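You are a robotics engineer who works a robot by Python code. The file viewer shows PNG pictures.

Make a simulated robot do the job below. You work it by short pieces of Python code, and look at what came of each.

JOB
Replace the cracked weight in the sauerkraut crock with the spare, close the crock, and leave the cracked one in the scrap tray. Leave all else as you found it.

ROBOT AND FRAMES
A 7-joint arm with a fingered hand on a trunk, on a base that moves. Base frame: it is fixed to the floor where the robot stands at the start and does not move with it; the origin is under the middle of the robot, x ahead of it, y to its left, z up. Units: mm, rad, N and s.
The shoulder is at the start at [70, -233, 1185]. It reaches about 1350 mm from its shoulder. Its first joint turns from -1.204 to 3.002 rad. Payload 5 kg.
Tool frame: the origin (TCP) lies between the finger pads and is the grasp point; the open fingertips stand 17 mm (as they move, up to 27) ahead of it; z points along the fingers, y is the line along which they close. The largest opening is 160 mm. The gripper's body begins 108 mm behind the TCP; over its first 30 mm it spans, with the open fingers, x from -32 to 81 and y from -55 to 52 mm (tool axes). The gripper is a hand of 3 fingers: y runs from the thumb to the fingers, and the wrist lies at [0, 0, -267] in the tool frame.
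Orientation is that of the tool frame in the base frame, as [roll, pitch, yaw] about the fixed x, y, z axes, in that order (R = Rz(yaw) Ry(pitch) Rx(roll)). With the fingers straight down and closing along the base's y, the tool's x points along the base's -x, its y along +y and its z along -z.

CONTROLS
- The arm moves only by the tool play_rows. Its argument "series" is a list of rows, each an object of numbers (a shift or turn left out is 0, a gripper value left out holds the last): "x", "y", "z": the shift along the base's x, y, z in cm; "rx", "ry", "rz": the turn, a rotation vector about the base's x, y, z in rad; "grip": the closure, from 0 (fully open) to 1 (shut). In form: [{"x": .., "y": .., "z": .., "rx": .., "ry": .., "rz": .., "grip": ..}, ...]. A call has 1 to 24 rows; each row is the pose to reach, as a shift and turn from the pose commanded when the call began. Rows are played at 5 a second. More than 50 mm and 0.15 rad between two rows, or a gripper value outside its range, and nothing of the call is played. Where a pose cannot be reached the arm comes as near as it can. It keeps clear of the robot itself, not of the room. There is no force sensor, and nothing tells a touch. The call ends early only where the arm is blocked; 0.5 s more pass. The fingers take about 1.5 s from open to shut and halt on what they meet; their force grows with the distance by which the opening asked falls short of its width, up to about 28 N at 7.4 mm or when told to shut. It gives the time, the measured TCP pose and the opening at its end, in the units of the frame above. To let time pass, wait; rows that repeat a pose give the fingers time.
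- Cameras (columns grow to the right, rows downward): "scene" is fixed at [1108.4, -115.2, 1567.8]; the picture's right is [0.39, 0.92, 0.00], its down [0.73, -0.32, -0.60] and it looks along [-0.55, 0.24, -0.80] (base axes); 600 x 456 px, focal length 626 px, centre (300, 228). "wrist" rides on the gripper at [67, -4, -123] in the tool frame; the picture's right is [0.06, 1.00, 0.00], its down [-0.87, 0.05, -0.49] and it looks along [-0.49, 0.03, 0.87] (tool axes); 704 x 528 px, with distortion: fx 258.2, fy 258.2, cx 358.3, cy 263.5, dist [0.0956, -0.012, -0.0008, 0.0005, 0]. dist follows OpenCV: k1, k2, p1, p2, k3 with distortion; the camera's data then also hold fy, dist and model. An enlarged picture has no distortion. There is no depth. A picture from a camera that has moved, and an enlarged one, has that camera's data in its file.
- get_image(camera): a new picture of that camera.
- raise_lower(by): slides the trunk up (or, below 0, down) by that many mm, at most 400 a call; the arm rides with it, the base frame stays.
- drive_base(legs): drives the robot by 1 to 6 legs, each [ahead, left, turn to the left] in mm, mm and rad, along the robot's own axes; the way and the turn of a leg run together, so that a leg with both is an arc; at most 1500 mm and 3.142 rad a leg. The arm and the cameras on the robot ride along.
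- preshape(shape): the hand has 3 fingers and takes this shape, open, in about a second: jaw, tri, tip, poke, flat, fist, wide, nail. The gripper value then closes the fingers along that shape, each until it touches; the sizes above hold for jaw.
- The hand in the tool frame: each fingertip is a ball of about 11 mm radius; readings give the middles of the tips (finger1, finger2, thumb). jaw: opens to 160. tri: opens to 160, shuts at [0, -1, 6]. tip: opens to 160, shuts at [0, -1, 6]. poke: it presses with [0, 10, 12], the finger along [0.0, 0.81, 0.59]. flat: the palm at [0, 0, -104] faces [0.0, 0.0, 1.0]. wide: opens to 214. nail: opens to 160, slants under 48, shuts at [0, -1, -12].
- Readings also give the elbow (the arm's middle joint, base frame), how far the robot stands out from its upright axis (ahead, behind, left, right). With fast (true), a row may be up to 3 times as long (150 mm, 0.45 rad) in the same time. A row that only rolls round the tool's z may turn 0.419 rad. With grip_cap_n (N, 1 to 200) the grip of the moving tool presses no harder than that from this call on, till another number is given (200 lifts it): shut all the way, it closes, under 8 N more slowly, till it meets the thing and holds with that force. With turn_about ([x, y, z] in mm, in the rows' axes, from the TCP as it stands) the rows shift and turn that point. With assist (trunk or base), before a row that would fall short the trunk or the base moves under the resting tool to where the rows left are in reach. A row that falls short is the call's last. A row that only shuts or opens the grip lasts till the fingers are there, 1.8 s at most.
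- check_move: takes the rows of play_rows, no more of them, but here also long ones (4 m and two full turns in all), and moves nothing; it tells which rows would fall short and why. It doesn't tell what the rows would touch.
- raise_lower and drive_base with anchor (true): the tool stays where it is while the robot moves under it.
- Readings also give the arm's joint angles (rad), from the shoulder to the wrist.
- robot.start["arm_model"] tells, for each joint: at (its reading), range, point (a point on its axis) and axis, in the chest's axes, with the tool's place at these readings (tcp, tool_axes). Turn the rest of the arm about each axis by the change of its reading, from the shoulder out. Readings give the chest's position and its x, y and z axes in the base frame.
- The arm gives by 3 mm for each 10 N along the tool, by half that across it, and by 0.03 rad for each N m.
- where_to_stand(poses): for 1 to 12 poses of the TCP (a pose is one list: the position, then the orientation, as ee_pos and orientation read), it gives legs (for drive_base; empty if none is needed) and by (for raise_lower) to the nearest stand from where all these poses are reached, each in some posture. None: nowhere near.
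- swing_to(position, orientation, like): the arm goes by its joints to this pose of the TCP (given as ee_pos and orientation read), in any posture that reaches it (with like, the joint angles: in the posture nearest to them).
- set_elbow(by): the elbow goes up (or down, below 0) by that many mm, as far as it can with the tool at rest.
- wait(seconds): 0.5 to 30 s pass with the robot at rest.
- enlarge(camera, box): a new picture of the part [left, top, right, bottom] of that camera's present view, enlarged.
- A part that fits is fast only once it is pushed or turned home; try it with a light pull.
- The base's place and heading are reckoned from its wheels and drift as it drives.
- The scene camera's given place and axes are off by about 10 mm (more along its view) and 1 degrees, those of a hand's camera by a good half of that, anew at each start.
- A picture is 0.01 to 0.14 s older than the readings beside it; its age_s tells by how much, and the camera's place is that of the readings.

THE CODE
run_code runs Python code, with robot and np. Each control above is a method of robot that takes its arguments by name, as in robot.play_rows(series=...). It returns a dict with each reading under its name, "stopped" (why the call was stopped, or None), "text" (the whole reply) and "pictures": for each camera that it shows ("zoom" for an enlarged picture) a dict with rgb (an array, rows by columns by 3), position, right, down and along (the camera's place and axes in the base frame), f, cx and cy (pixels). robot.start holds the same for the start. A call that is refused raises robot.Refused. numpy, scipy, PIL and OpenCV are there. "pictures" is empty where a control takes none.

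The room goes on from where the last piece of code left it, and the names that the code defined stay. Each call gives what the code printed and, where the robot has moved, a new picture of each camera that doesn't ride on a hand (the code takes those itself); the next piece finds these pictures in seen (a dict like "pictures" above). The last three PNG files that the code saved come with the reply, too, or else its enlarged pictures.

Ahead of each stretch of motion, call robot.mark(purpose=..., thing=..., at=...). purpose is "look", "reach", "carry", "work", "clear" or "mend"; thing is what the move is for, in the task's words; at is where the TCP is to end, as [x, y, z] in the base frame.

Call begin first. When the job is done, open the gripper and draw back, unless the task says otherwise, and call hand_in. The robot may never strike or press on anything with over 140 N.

Request:
begin()

```text
The code runs in /workdir/runs/start0.
time_s: 0.0
ee_pos: [625.0, 301.5, 1080.1]
orientation: [-3.141, -0.002, -3.141]
width: 160.0
shape: jaw
fingertips: [[14.5, 90.1, 7.0], [-15.2, 89.8, 7.0], [0.7, -91.6, 4.4]]
joint angles: [2.084, -0.122, -1.641, 1.522, -1.461, 0.511, 1.653]
elbow: [553.2, -126.6, 1453.2]
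trunk travel left (down, up): [-575.0, 365.0]
robot x, y, heading: [-3.4, 0.3, 0.002]
stands out: [680.0, 280.0, 403.0, 311.0]
chest position: [5.6, -0.8, 1184.7]
chest axes: [[1.0, 0.0, -0.0045], [0.0, 1.0, 0.0004], [0.0045, -0.0004, 1.0]]
at 0 s; pictures: scene
```

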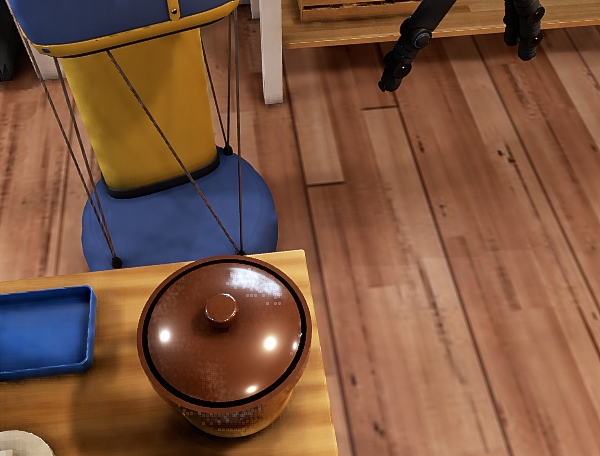

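```python
import numpy as np, cv2
from PIL import Image
print({k:(v if k!='pictures' else list(v.keys())) for k,v in robot.start.items()})
w=robot.get_image(camera='wrist')
print(w['text'])
p=w['pictures']['wrist']
print({k:v for k,v in p.items() if k!='rgb'})
Image.fromarray(p['rgb']).resize((1408,1056),Image.LANCZOS).save('w0.png')
s=robot.get_image(camera='scene')['pictures']['scene']
print({k:v for k,v in s.items() if k!='rgb'})
Image.fromarray(s['rgb']).resize((1200,912),Image.LANCZOS).save('s0.png')
W0=p;S0=s
```

```text
{'stopped': None, 'text': 'time_s: 0.0\nee_pos: [625.0, 301.5, 1080.1]\norientation: [-3.141, -0.002, -3.141]\nwidth: 160.0\nshape: jaw\nfingertips: [[14.5, 90.1, 7.0], [-15.2, 89.8, 7.0], [0.7, -91.6, 4.4]]\njoint angles: [2.084, -0.122, -1.641, 1.522, -1.461, 0.511, 1.653]\nelbow: [553.2, -126.6, 1453.2]\ntrunk travel left (down, up): [-575.0, 365.0]\nrobot x, y, heading: [-3.4, 0.3, 0.002]\nstands out: [680.0, 280.0, 403.0, 311.0]\nchest position: [5.6, -0.8, 1184.7]\nchest axes: [[1.0, 0.0, -0.0045], [0.0, 1.0, 0.0004], [0.0045, -0.0004, 1.0]]', 'time_s': 0.0, 'ee_pos': [625.0, 301.5, 1080.1], 'orientation': [-3.141, -0.002, -3.141], 'width': 160.0, 'shape': 'jaw', 'fingertips': [[14.5, 90.1, 7.0], [-15.2, 89.8, 7.0], [0.7, -91.6, 4.4]], 'joint angles': [2.084, -0.122, -1.641, 1.522, -1.461, 0.511, 1.653], 'elbow': [553.2, -126.6, 1453.2], 'trunk travel left (down, up)': [-575.0, 365.0], 'robot x, y, heading': [-3.4, 0.3, 0.002], 'stands out': [680.0, 280.0, 403.0, 311.0], 'chest position': [5.6, -0.8, 1184.7], 'chest axes': [[1.0, 0.0, -0.0045], [0.0, 1.0, 0.0004], [0.0045, -0.0004, 1.0]], 'pictures': ['scene', 'wrist'], 'arm_model': {'at': [2.08445, -0.122, -1.64043, 1.52123, -1.46084, 0.51225, 1.6537], 'range': [[-1.15192, 2.96706], [-0.40143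, 2.56563], [-2.56563, 2.56563], [0.03491, 2.51327], [-1.46608, 1.46608], [-2.00713, 2.00713], [-3.00197, 3.00197]], 'point': [[64.7, -144.8, 0.9], [64.7, -232.7, 0.9], [210.0, -212.2, 83.7], [546.3, -127.0, 272.4], [567.0, 297.8, 250.3], [613.6, 301.6, 168.5], [614.1, 301.5, 113.5]], 'axis': [[0.0, -1.0, 0.0004], [0.4952, -0.0003, -0.8688], [0.8623, 0.1218, 0.4915], [-0.5014, 0.0694, 0.8624], [0.8648, 0.0726, 0.4969], [-0.083, 0.9966, -0.0011], [0.0079, -0.0005, -1.0]], 'slides': [False, False, False, False, False, False, False], 'tcp': [615.7, 301.4, -98.2], 'tool_axes': [[-1.0, -0.0002, -0.0079], [-0.0002, 1.0, -0.0005], [0.0079, -0.0005, -1.0]]}}
taken
{'position': array([ 559.3,  297.3, 1204.6]), 'right': array([-0.0622,  0.998 ,  0.0015]), 'down': array([0.8691, 0.0534, 0.4919]), 'along': array([ 0.4908,  0.0319, -0.8706]), 'f': 258.2, 'cx': 358.3, 'cy': 263.5, 'fy': 258.2, 'dist': array([ 0.0956, -0.012 , -0.0008,  0.0005,  0.    ]), 'model': 'radial', 'age_s': 0.027}
{'position': array([1108.4, -115.2, 1567.8]), 'right': array([0.394 , 0.9191, 0.    ]), 'down': array([ 0.7349, -0.315 , -0.6006]), 'along': array([-0.552 ,  0.2366, -0.7996]), 'f': 626.4, 'cx': 300.0, 'cy': 228.0, 'age_s': 0.037}
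at 0 s; pictures: w0.png, s0.png
```

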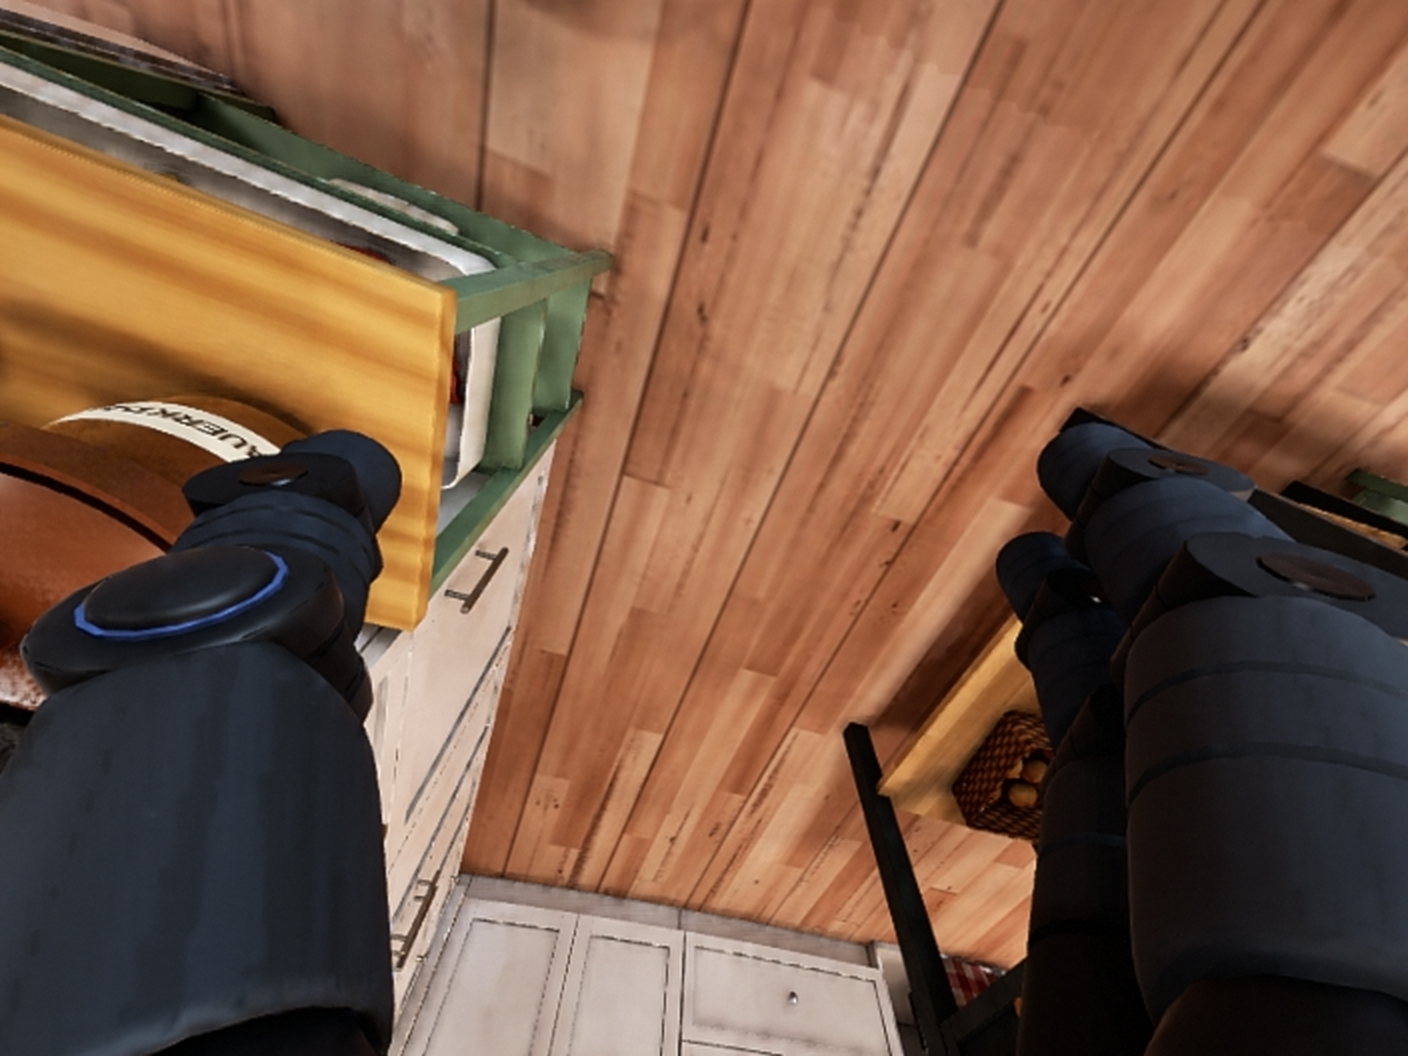

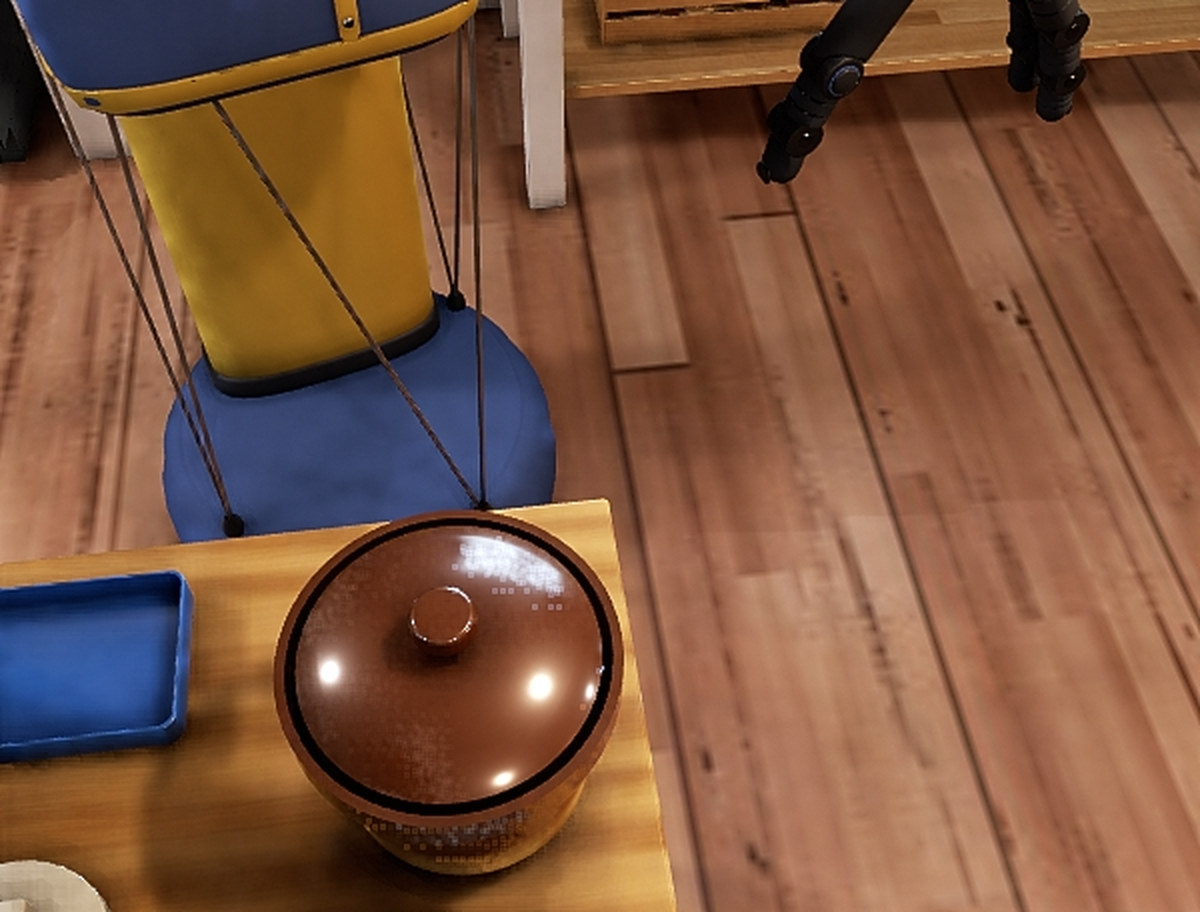

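```python
from scipy.spatial.transform import Rotation as Rot
from scipy.optimize import least_squares
def ray(p,u,v):
    if 'dist' in p and p.get('dist') is not None:
        K=np.array([[p['f'],0,p['cx']],[0,p.get('fy',p['f']),p['cy']],[0,0,1.]])
        x,y=cv2.undistortPointsIter(np.array([[[u,v]]],float),K,np.array(p['dist'],float),None,None,(3,100,1e-9))[0,0]
    else:
        x=(u-p['cx'])/p['f'];y=(v-p['cy'])/p['f']
    d=x*np.array(p['right'])+y*np.array(p['down'])+np.array(p['along'])
    return np.array(p['position'],float),d/np.linalg.norm(d)
def onz(p,u,v,z):
    o,d=ray(p,u,v);return o+d*(z-o[2])/d[2]
def proj(p,X):
    X=np.atleast_2d(X)-np.array(p['position'])
    c=np.stack([X@p['right'],X@p['down'],X@p['along']],1)
    x=c[:,0]/c[:,2];y=c[:,1]/c[:,2]
    if p.get('dist') is not None:
        k1,k2,p1,p2,k3=p['dist'];r2=x*x+y*y;s=1+k1*r2+k2*r2**2+k3*r2**3
        x,y=x*s+2*p1*x*y+p2*(r2+2*x*x),y*s+p1*(r2+2*y*y)+2*p2*x*y
    return np.stack([x*p['f']+p['cx'],y*p.get('fy',p['f'])+p['cy']],1)
def tri(*obs):
    A=np.zeros((3,3));b=np.zeros(3);R=[]
    for p,u,v in obs:
        o,d=ray(p,u,v);M=np.eye(3)-np.outer(d,d);A+=M;b+=M@o;R.append((o,M))
    X=np.linalg.solve(A,b)
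    return X,[round(float(np.linalg.norm(M@(X-o))),1) for o,M in R]
np.set_printoptions(precision=1,suppress=True)
print(tri((W0,443/2,291/2),(S0,608/2,500/2)))
z=robot.enlarge(camera='scene',box=[120,235,340,455])['pictures']['zoom']
Z0=z
print({k:v for k,v in z.items() if k!='rgb'},z['rgb'].shape)
Image.fromarray(z['rgb']).save('z0.png')
z=robot.enlarge(camera='scene',box=[0,270,180,456])['pictures']['zoom']
Z1=z
print({k:v for k,v in z.items() if k!='rgb'},z['rgb'].shape)
Image.fromarray(z['rgb']).save('z1.png')
```

```text
(array([612.5, 105.2, 788.9]), [1.3, 1.3])
{'position': array([1108.4, -115.2, 1567.8]), 'right': array([0.4, 0.9, 0. ]), 'down': array([ 0.7, -0.3, -0.6]), 'along': array([-0.6,  0.2, -0.8]), 'f': 1298.4, 'cx': 445.1, 'cy': -14.5, 'age_s': 0.037} (456, 600, 3)
{'position': array([1108.4, -115.2, 1567.8]), 'right': array([0.4, 0.9, 0. ]), 'down': array([ 0.7, -0.3, -0.6]), 'along': array([-0.6,  0.2, -0.8]), 'f': 1535.8, 'cx': 735.5, 'cy': -103.0, 'age_s': 0.037} (456, 600, 3)
at 0 s; pictures: z0.png, z1.png
```

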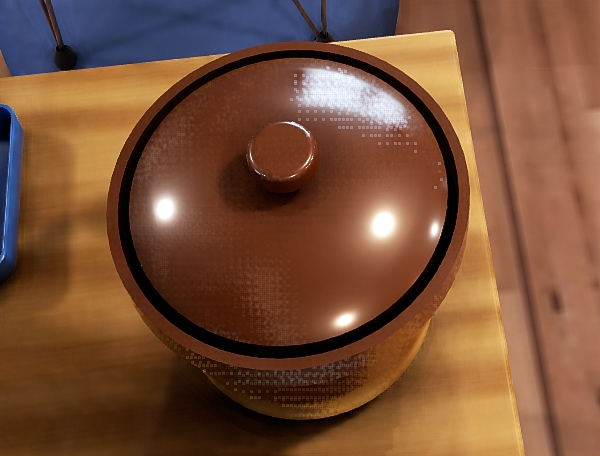

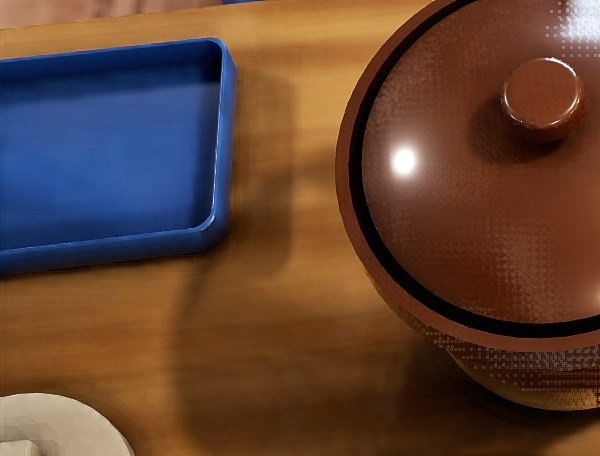

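```python
ZT=789
for n,(u,v) in dict(corner=(304,250),nearL=(0,282),sideR=(338,456),tray_a=(94,286),tray_b=(92,368),tray_c=(0,295),tray_d=(0,378),spare=(15,431),spare2=(54,455)).items():
    print(n,onz(S0,u,v,ZT))
for n,(u,v) in dict(corner=(443,291),nearL=(0,115),side=(412,628)).items():
    print('w',n,onz(W0,u/2,v/2,ZT))
def fitc(P):
    P=np.array(P)[:,:2];A=np.c_[2*P,np.ones(len(P))];s=np.linalg.lstsq(A,(P**2).sum(1),rcond=None)[0]
    r=np.sqrt(s[2]+s[0]**2+s[1]**2);return s[:2],r,np.linalg.norm(P-s[:2],axis=1)-r
base=[(215,385),(250,410),(300,419),(350,408),(400,375),(428,325)]
print('base',fitc([onz(Z0,u,v,ZT) for u,v in base]))
rim=[(107,210),(130,135),(200,66),(295,41),(400,72),(455,135),(469,200),(440,290),(370,352),(285,370),(190,345),(130,285)]
for zz in (900,930,960,990,1020):
    print(zz,fitc([onz(Z0,u,v,zz) for u,v in rim]), onz(Z0,282,150,zz+50))
wr=[(0,421),(60,432),(130,455),(185,483)]
for zz in (900,930,960,990,1020):
    print(zz,[onz(W0,u/2,v/2,zz) for u,v in wr])
```

```text
corner [611.5 104.4 789. ]
nearL [ 488.8 -326.3  789. ]
sideR [909.1  20.7 789. ]
tray_a [ 549.7 -201.6  789. ]
tray_b [ 675.9 -231.1  789. ]
tray_c [ 511.5 -329.1  789. ]
tray_d [ 642.2 -345.5  789. ]
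spare [ 722.1 -337.4  789. ]
spare2 [ 771.2 -297.8  789. ]
w corner [613.3 106.3 789. ]
w nearL [ 545.7 -119.6  789. ]
w side [928.5  15.1 789. ]
base (array([762.2, -61.9]), np.float64(79.31187774244074), array([-0.4,  0.6,  0.1, -0.6,  0.2,  0. ]))
900 (array([748.6, -57.9]), np.float64(103.99780630207), array([ 0. ,  0.4,  2.1,  1.2, -1.5, -1.8, -1.1,  1.1,  3. ,  0.8, -1.6,
       -2.8])) [749.7 -57.9 950. ]
930 (array([764.8, -60.5]), np.float64(99.32584734869593), array([ 0. ,  0.4,  2. ,  1.1, -1.4, -1.8, -1. ,  1.1,  2.8,  0.8, -1.5,
       -2.6])) [767.2 -60.7 980. ]
960 (array([780.9, -63.1]), np.float64(94.65388839532558), array([ 0. ,  0.4,  1.9,  1. , -1.3, -1.7, -1. ,  1. ,  2.7,  0.8, -1.5,
       -2.5])) [ 784.6  -63.5 1010. ]
990 (array([797.1, -65.7]), np.float64(89.9819294419568), array([ 0. ,  0.4,  1.8,  1. , -1.3, -1.6, -0.9,  1. ,  2.6,  0.7, -1.4,
       -2.4])) [ 802.   -66.2 1040. ]
1020 (array([813.2, -68.2]), np.float64(85.3099704885835), array([ 0. ,  0.4,  1.7,  0.9, -1.2, -1.5, -0.9,  0.9,  2.4,  0.7, -1.3,
       -2.3])) [ 819.4  -69.  1070. ]
900 [array([689. , -87.5, 900. ]), array([693. , -61.9, 900. ]), array([704.4, -33.6, 900. ]), array([720.6, -12.7, 900. ])]
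930 [array([676.2, -49.6, 930. ]), array([679.8, -26.5, 930. ]), array([690.1,  -1. , 930. ]), array([704.7,  17.9, 930. ])]
960 [array([663.4, -11.7, 960. ]), array([666.7,   8.9, 960. ]), array([675.8,  31.6, 960. ]), array([688.8,  48.4, 960. ])]
990 [array([650.7,  26.2, 990. ]), array([653.5,  44.2, 990. ]), array([661.5,  64.2, 990. ]), array([672.9,  78.9, 990. ])]
1020 [array([ 637.9,   64.1, 1020. ]), array([ 640.3,   79.6, 1020. ]), array([ 647.2,   96.8, 1020. ]), array([ 657. ,  109.5, 1020. ])]
at 0 s; pictures: none, as the robot has not moved
```

```python
from scipy.spatial.transform import Slerp
from scipy.interpolate import PchipInterpolator
def Rdown(yaw_deg):
    return Rot.from_euler('z',np.radians(yaw_deg))*Rot.from_matrix(np.diag([-1.,1,-1]))
CMD={'p':np.array(robot.start['ee_pos'],float),'R':Rot.from_euler('xyz',robot.start['orientation']),'g':0.0}
def mkrows(ps,Rs,gs):
    rows=[]
    for p,R,g in zip(ps,Rs,gs):
        d=(np.array(p)-CMD['p'])/10;rv=(R*CMD['R'].inv()).as_rotvec()
        rows.append(dict(x=float(d[0]),y=float(d[1]),z=float(d[2]),rx=float(rv[0]),ry=float(rv[1]),rz=float(rv[2]),grip=float(np.clip(g,0,1))))
    return rows
def plan(wps,step=40,rstep=0.12,nmin=2):
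    """wps: list of (pos,R or None,grip or None); smooth path, eased at both ends"""
    P=[CMD['p']];Rs=[CMD['R']];G=[CMD['g']]
    for p,R,g in wps:
        P.append(np.array(p,float));Rs.append(Rs[-1] if R is None else R);G.append(G[-1] if g is None else g)
    P=np.array(P)
    L=[max(np.linalg.norm(P[i+1]-P[i])/step,(Rs[i+1]*Rs[i].inv()).magnitude()/rstep,abs(G[i+1]-G[i])/0.13,1e-3) for i in range(len(P)-1)]
    s=np.r_[0,np.cumsum(L)]
    fp=PchipInterpolator(s,P);fg=PchipInterpolator(s,G)
    RV=np.array([(R*Rs[0].inv()).as_rotvec() for R in Rs]);fr=PchipInterpolator(s,RV)
    n=max(nmin,int(np.ceil(s[-1]))+1)
    while True:
        w=np.ones(n)
        if n>=4: w[0]=0.55;w[-1]=0.45
        t=np.cumsum(w)/w.sum()*s[-1]
        ps=fp(t);RR=[Rot.from_rotvec(v)*Rs[0] for v in fr(t)];gs=fg(t)
        dp=np.linalg.norm(np.diff(np.vstack([P[0],ps]),axis=0),axis=1).max()
        dr=max((a*b.inv()).magnitude() for a,b in zip(RR,[Rs[0]]+RR[:-1]))
        if dp<48.5 and dr<0.146: break
        n+=1
    return ps,RR,gs
LAST={}
def show(r):
    print({k:r.get(k) for k in ('stopped','time_s','ee_pos','orientation','width','fingertips','joint angles','elbow')})
def go(wps,step=40,rstep=0.12,nmin=2,hold=0,**kw):
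    ps,RR,gs=plan(wps,step,rstep,nmin)
    ps=list(ps)+[ps[-1]]*hold;RR=RR+[RR[-1]]*hold;gs=list(gs)+[gs[-1]]*hold
    assert len(ps)<=24,len(ps)
    r=robot.play_rows(series=mkrows(ps,RR,gs),**kw)
    CMD.update(p=np.array(ps[-1]),R=RR[-1],g=float(gs[-1]))
    LAST['r']=r;show(r);print('rows',len(ps),'cmd',CMD['p'])
    if r['stopped'] or 'short' in r['text']: print(r['text'])
    return r
def chk(wps,step=40,rstep=0.12):
    ps,RR,gs=plan(wps,step,rstep)
    if len(ps)>24:
        idx=np.linspace(0,len(ps)-1,24).round().astype(int);ps=ps[idx];RR=[RR[i] for i in idx];gs=gs[idx]
    r=robot.check_move(series=mkrows(ps,RR,gs));print(len(ps),r['text'])
def wshot(name,scale=2):
    p=robot.get_image(camera='wrist')['pictures']['wrist']
    Image.fromarray(p['rgb']).resize((704*scale,528*scale),Image.LANCZOS).save(name+'.png');return p
def zoom(cam,box,name):
    p=robot.enlarge(camera=cam,box=[int(b) for b in box])['pictures']['zoom']
    im=Image.fromarray(p['rgb']);im.resize((im.width*2,im.height*2),Image.LANCZOS).save(name+'.png');return p
for yaw in (0,-45,-70,-90):
    print(yaw);chk([((765,-60,1100),Rdown(yaw),None),((765,-60,965),None,None),((765,-60,1050),None,None),((700,-600,1000),None,None),((700,-600,830),None,None)])
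```

```text
0
24 every row is in reach
fingertips at the last pose, as now bent (base frame): [[684.0, -511.0, 824.0], [714.0, -511.0, 824.0], [699.0, -693.0, 826.0]]
-45
24 every row is in reach
fingertips at the last pose, as now bent (base frame): [[752.0, -526.0, 824.0], [774.0, -548.0, 824.0], [634.0, -666.0, 826.0]]
-70
24 every row is in reach
fingertips at the last pose, as now bent (base frame): [[779.0, -556.0, 824.0], [789.0, -584.0, 824.0], [613.0, -632.0, 826.0]]
-90
24 every row is in reach
fingertips at the last pose, as now bent (base frame): [[789.0, -586.0, 824.0], [789.0, -616.0, 824.0], [607.0, -601.0, 826.0]]
at 0 s; pictures: scene
```

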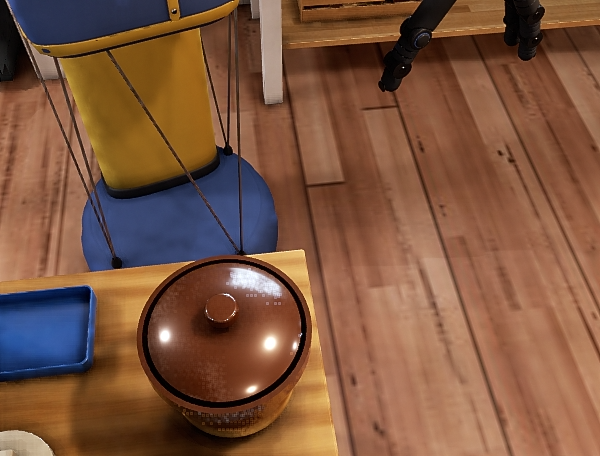

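```python
robot.mark(purpose='reach',thing='crock lid',at=[765,-60,965])
r=go([((762,-55,1090),Rdown(-75),0.0)])
W1=wshot('w1');S1=robot.get_image(camera='scene')['pictures']['scene']
```

```text
{'stopped': None, 'time_s': 3.6, 'ee_pos': [761.2, -56.7, 1090.8], 'orientation': [-3.139, 0.004, 1.83], 'width': 160.1, 'fingertips': [[15.4, 90.1, 6.0], [-15.2, 90.0, 4.8], [0.7, -91.6, 4.4]], 'joint angles': [2.267, 0.356, -2.046, 1.712, -1.288, 0.606, 2.595], 'elbow': [495.5, -397.9, 1518.9]}
rows 12 cmd [ 762.  -55. 1090.]
at 4 s; pictures: scene, w1.png
```

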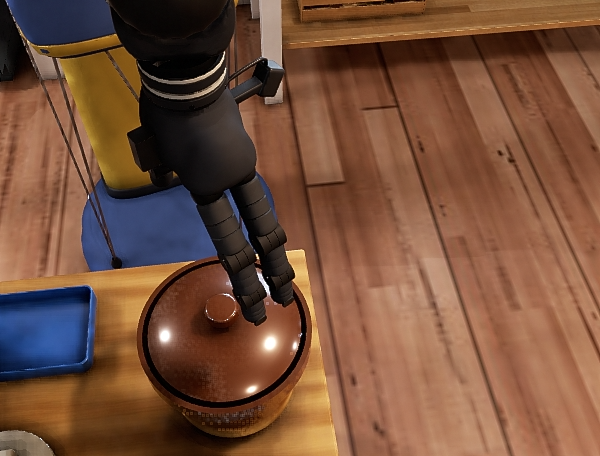

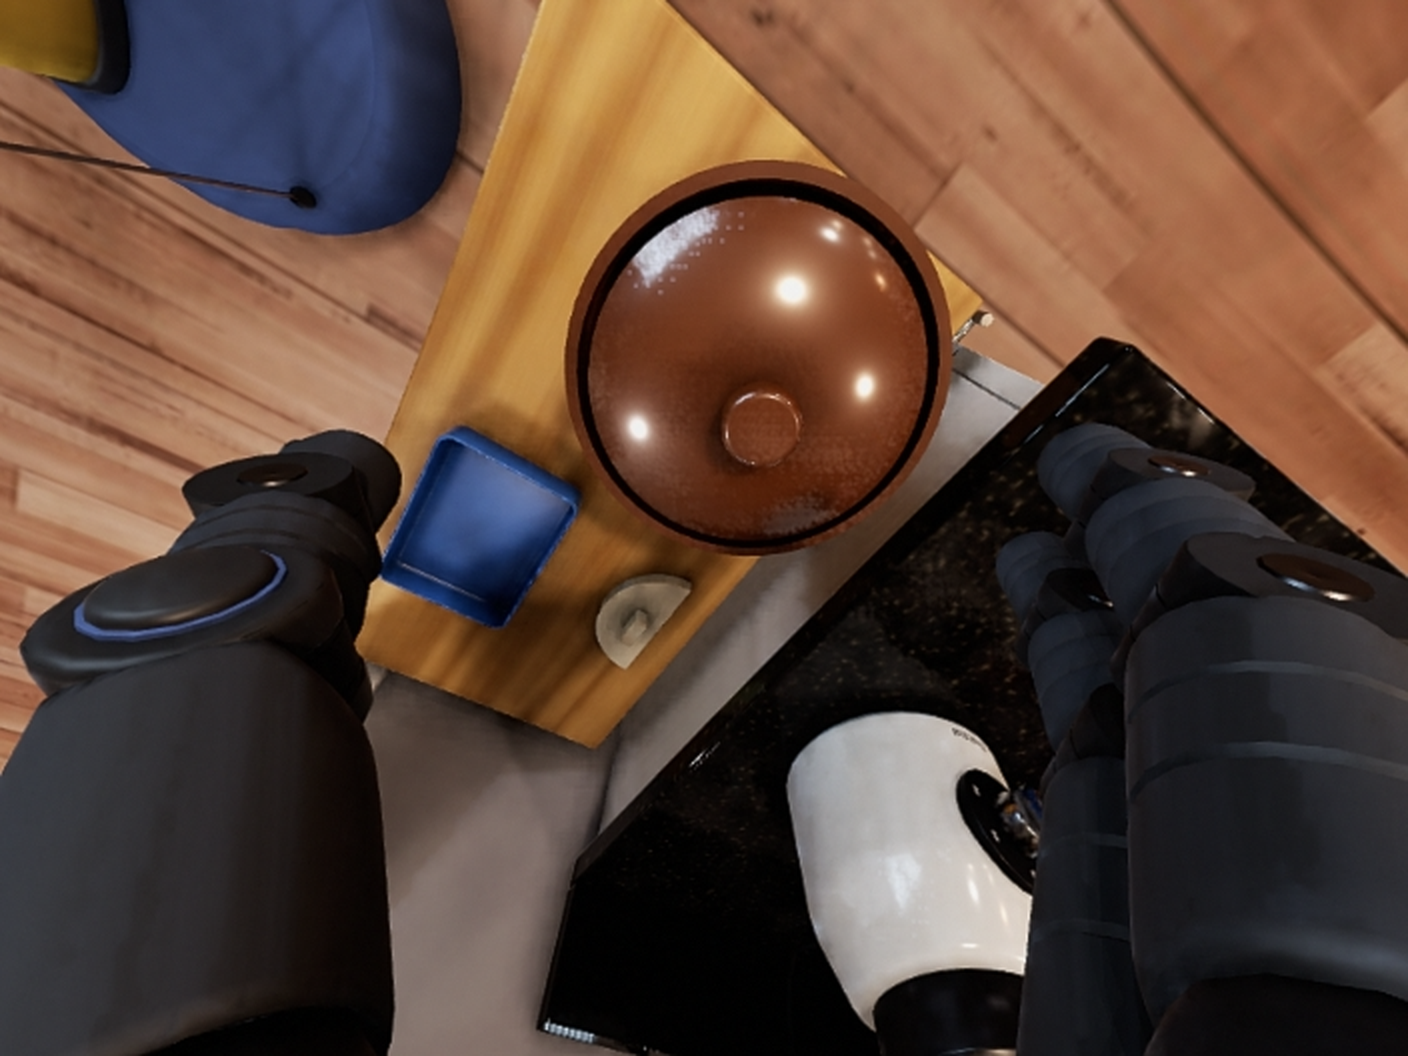

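```python
def topview(p,z,x0,x1,y0,y1,sc=1.5,name=None,grid=50):
    xs=np.arange(x1,x0,-1/sc);ys=np.arange(y1,y0,-1/sc)
    X,Y=np.meshgrid(xs,ys,indexing='ij')
    uv=proj(p,np.c_[X.ravel(),Y.ravel(),np.full(X.size,z)]).astype(np.float32)
    im=cv2.remap(p['rgb'],uv[:,0].reshape(X.shape),uv[:,1].reshape(X.shape),cv2.INTER_CUBIC)
    im=np.ascontiguousarray(im)
    if grid:
        ov=im.copy()
        for x in range(int(np.ceil(x0/grid)*grid),int(x1),grid):
            r=int((x1-x)*sc);cv2.line(ov,(0,r),(im.shape[1],r),(0,255,0),1);cv2.putText(im,str(x),(2,r-2),0,0.45,(255,255,255),1)
        for y in range(int(np.ceil(y0/grid)*grid),int(y1),grid):
            c=int((y1-y)*sc);cv2.line(ov,(c,0),(c,im.shape[0]),(0,255,0),1);cv2.putText(im,str(y),(c+2,12),0,0.45,(255,255,255),1)
        im=cv2.addWeighted(im,0.75,ov,0.25,0)
    if name: Image.fromarray(im).save(name+'.png')
    return im
topview(W1,789,350,1050,-700,200,1.4,'t1')
Z2=zoom('wrist',[275,270,365,345],'z2')
Z3=zoom('wrist',[340,180,420,245],'z3')
print('knob',tri((W1,762/2,429/2),(Z0,282,151)))
for n,(u,v) in dict(c3=(594,747),c4=(357,655),spareA=(691,589),spareB=(627,668),tr1=(460,425),tr2=(582,495),tr3=(503,630),tr4=(380,578)).items():
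    print(n,onz(W1,u/2,v/2,789),onz(W1,u/2,v/2,810))
print('tray corner',tri((W1,460/2,427/2),(Z1,222,41)),tri((W1,578/2,497/2),(Z1,213,227)))
```

```text
knob (array([780.1, -59.3, 997.9]), [3.8, 3.8])
c3 [ 771.3 -562.8  789. ] [ 769.7 -534.6  810. ]
c4 [ 504.8 -490.6  789. ] [ 516.4 -466.   810. ]
spareA [ 813.5 -298.7  789. ] [ 809.9 -283.5  810. ]
spareB [ 777.9 -424.6  789. ] [ 776.1 -403.2  810. ]
tr1 [ 580.8 -197.2  789. ] [ 588.7 -187.   810. ]
tr2 [ 688.3 -229.   789. ] [ 690.9 -217.3  810. ]
tr3 [ 641.9 -411.6  789. ] [ 646.8 -390.9  810. ]
tr4 [ 523.3 -380.5  789. ] [ 534.  -361.2  810. ]
tray corner (array([ 581.6, -195.3,  817.4]), [12.2, 12.2]) (array([ 683. , -227.5,  808.8]), [7.2, 7.2])
at 4 s; pictures: t1.png, z2.png, z3.png
```

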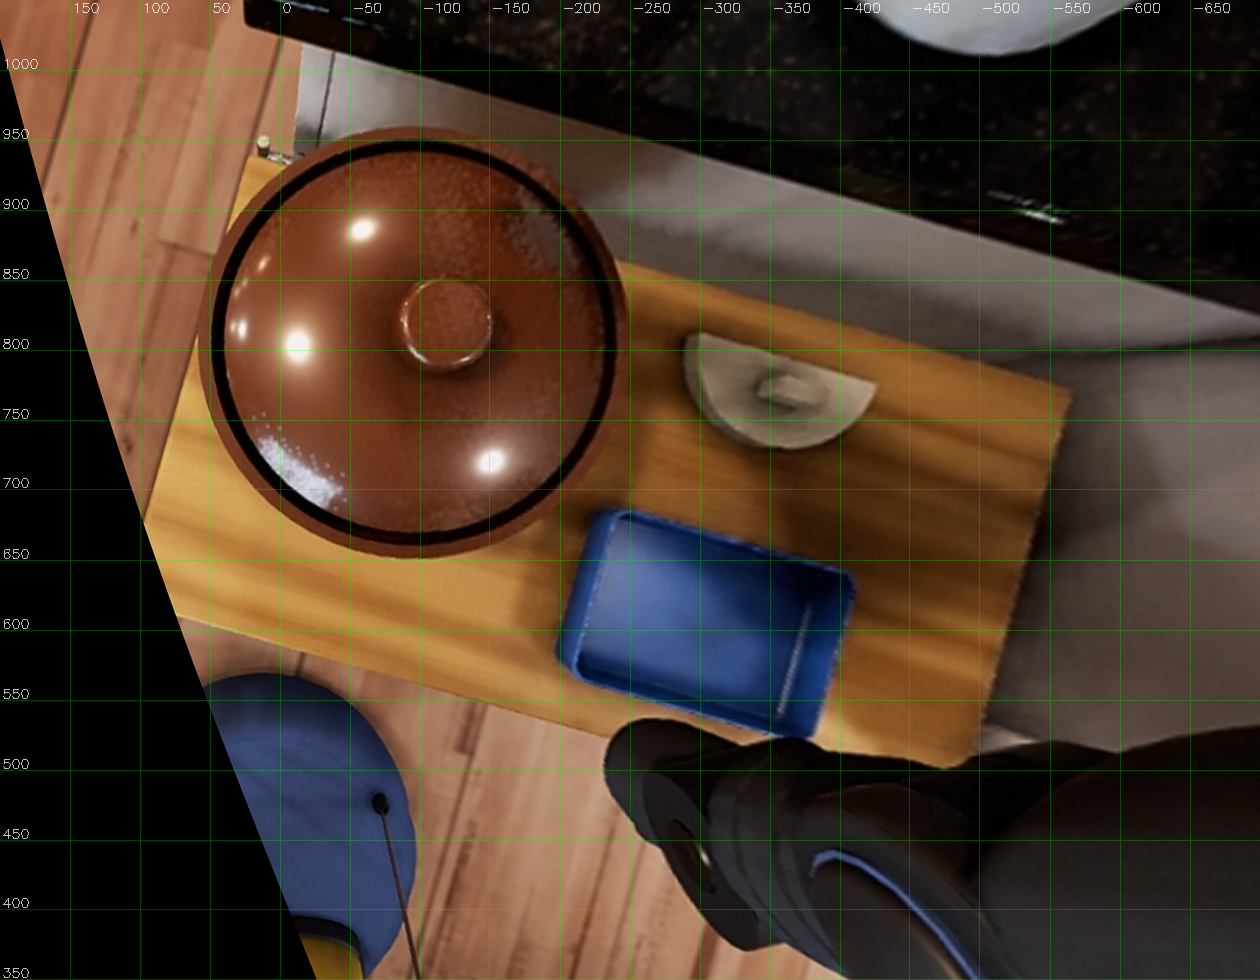

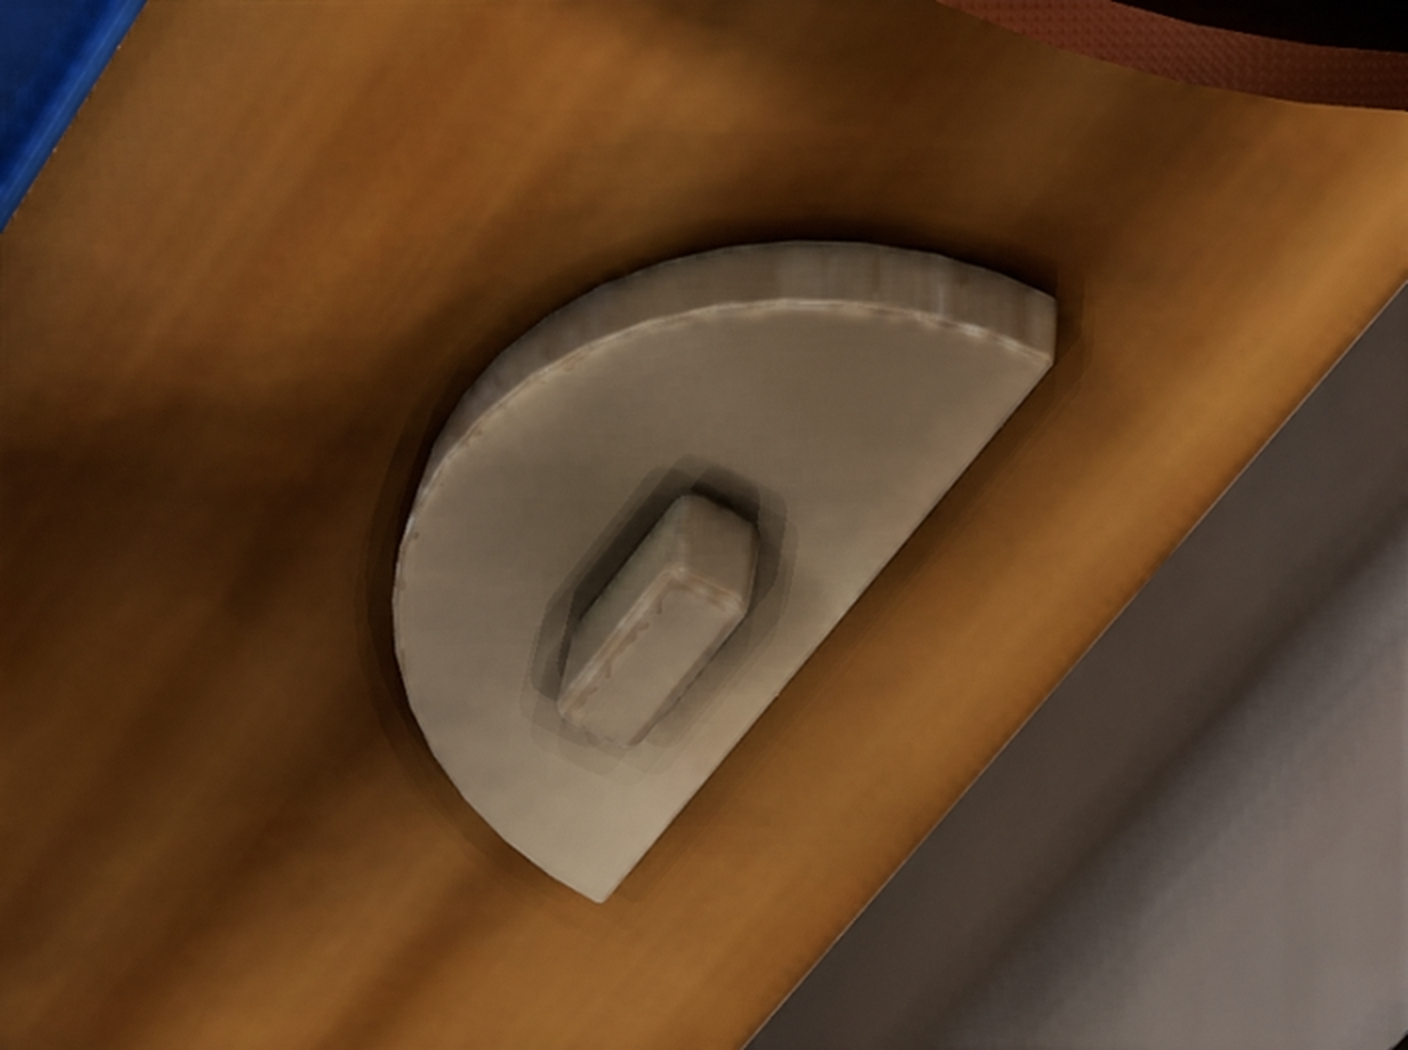

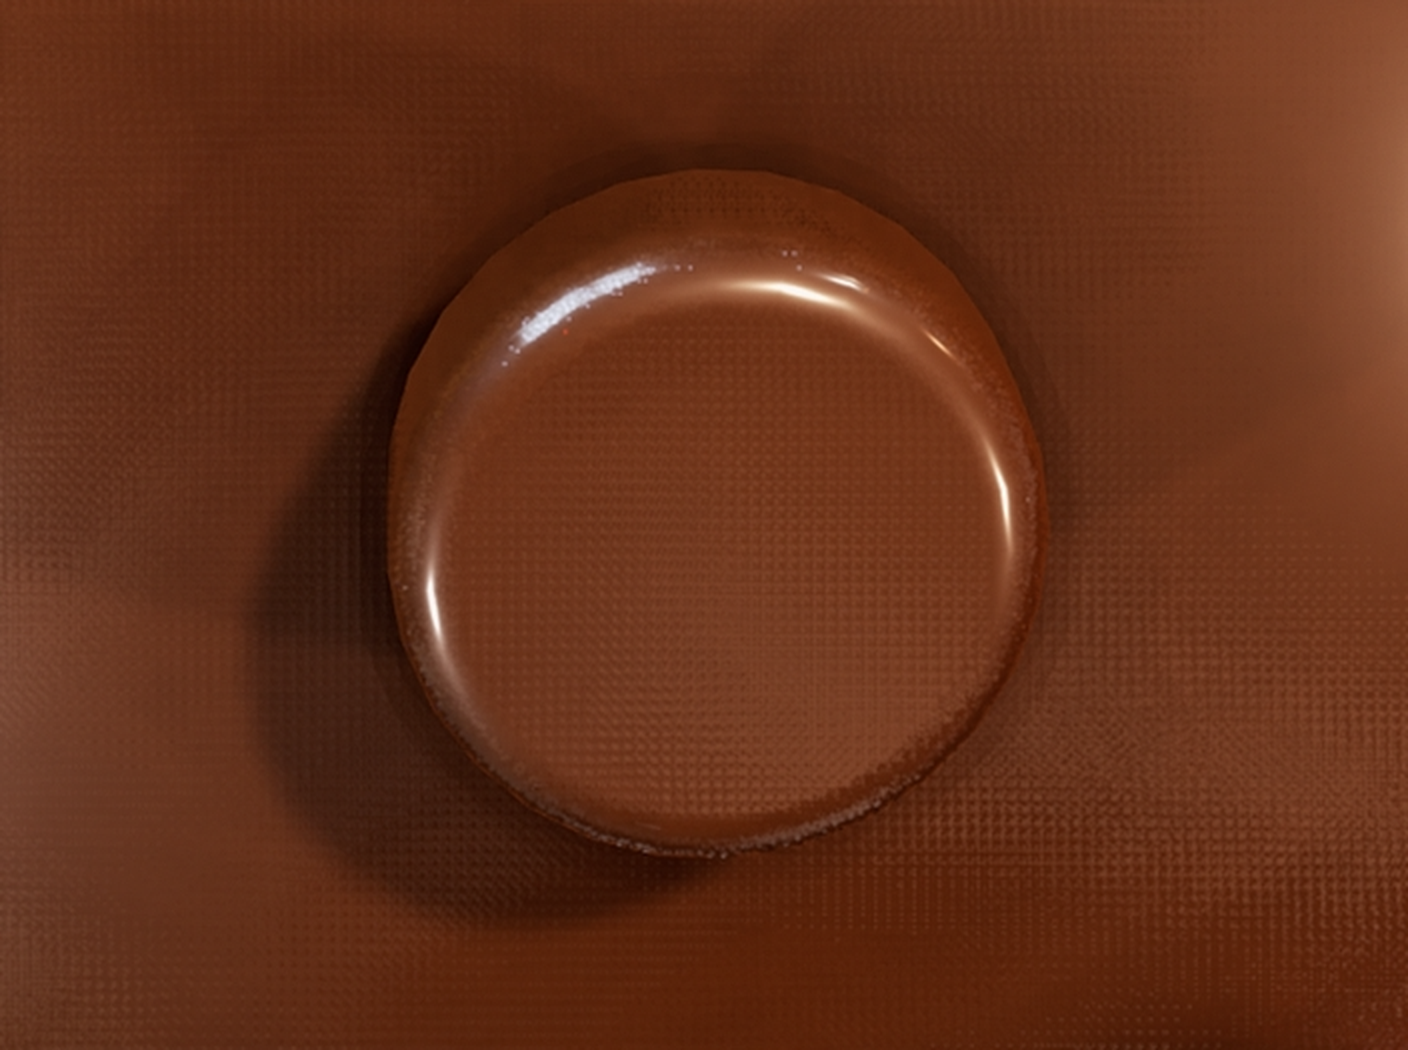

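```python
a=topview(S0,0,-300,700,-100,1000,0.6,grid=0);b=topview(W0,0,-300,700,-100,1000,0.6,grid=0);c=topview(W1,0,-300,700,-100,1000,0.6,grid=0)
Image.fromarray(np.hstack([a,b])).save('f0.png')
im=cv2.resize(W1['rgb'],None,fx=2,fy=2,interpolation=cv2.INTER_CUBIC)
r=LAST['r'];Rt=Rot.from_euler('xyz',r['orientation'])
sim=cv2.resize(S1['rgb'],None,fx=2,fy=2,interpolation=cv2.INTER_CUBIC)
def ball(im,p,X,rad,sc,col=(0,255,0)):
    o=np.array(p['position']);d=X-o;D=np.linalg.norm(d);d/=D
    e1=np.cross(d,[0.3,0.5,0.8]);e1/=np.linalg.norm(e1);e2=np.cross(d,e1);t=np.linspace(0,2*np.pi,40)
    k=np.sqrt(1-(rad/D)**2)
    pts=X-d*rad*rad/D+rad*k*(np.outer(np.cos(t),e1)+np.outer(np.sin(t),e2))
    cv2.polylines(im,[np.round((proj(p,pts))*sc).astype(np.int32)],True,col,1,cv2.LINE_AA)
for f in r['fingertips']:
    X=np.array(r['ee_pos'])+Rt.apply(f);ball(im,W1,X,11,2);ball(sim,S1,X,11,2)
Image.fromarray(im[300:750]).save('o1.png')
Image.fromarray(cv2.resize(sim[400:750,300:700],None,fx=2.5,fy=2.5)).save('o2.png')
print(Z2['f'],Z2['cx'],Z2['cy'],Z2['rgb'].shape,{k:v for k,v in Z3.items() if k!='rgb'})
```

```text
1822.6 619.7 -45.9 (525, 704, 3) {'position': array([ 740.5,    8.9, 1214.6]), 'right': array([ 0.9,  0.3, -0. ]), 'down': array([ 0.3, -0.8,  0.5]), 'along': array([ 0.2, -0.5, -0.9]), 'f': 2109.5, 'cx': 176.1, 'cy': 674.5, 'age_s': 0.045}
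at 4 s; pictures: f0.png, o1.png, o2.png
```

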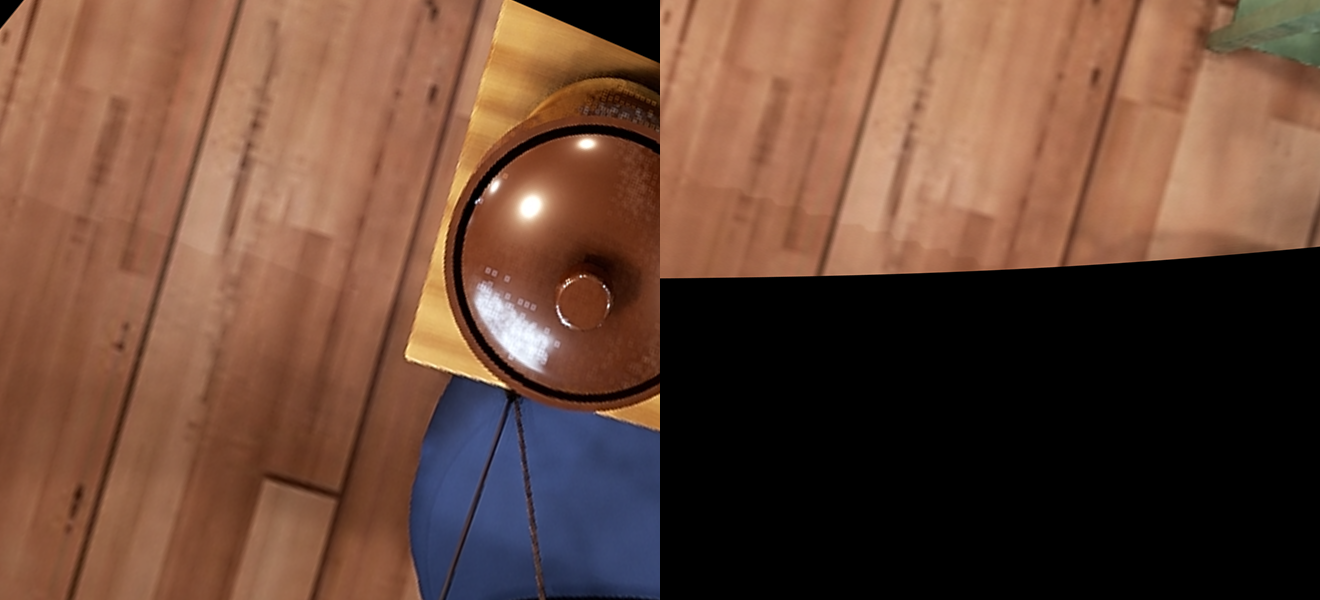

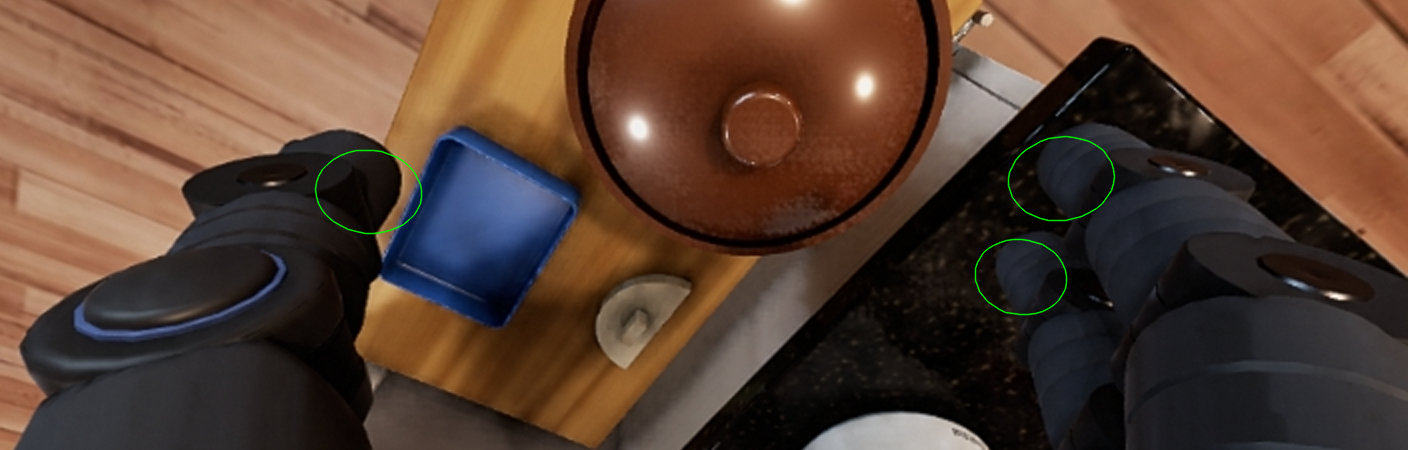

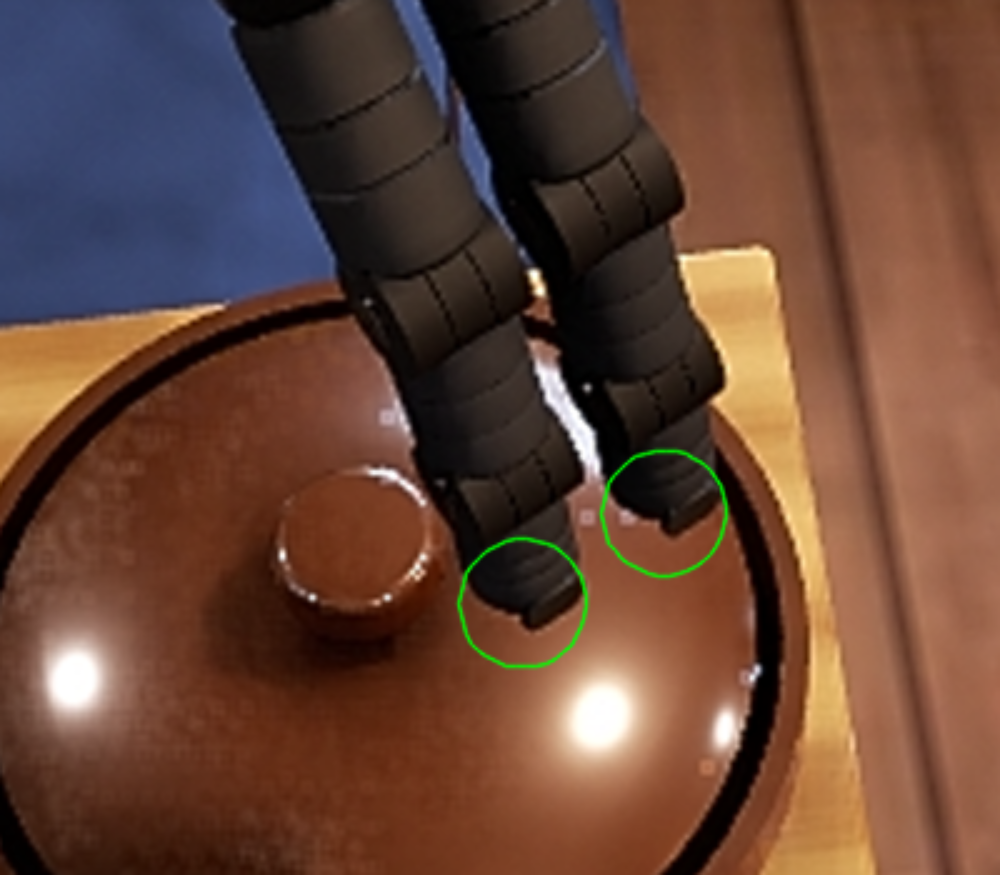

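```python
R1=LAST['r']
ZT1=zoom('wrist',[130,200,230,275],'zt1')
ZF1=zoom('wrist',[470,200,610,305],'zf1')
ZS1=zoom('scene',[200,260,310,343],'zs1')
for z in (ZT1,ZF1,ZS1): print(z['f'],z['cx'],z['cy'],z['rgb'].shape,z['along'].round(4).tolist())
print(W1['along'].tolist())
```

```text
1852.6 1573.4 443.5 (525, 704, 3) [0.1525, -0.4706, -0.8691]
1318.1 -526.0 316.6 (525, 704, 3) [0.1525, -0.4706, -0.8691]
3416.9 545.5 -172.9 (456, 600, 3) [-0.552, 0.2366, -0.7996]
[0.1525, -0.4706, -0.8691]
at 4 s; pictures: zt1.png, zf1.png, zs1.png
```

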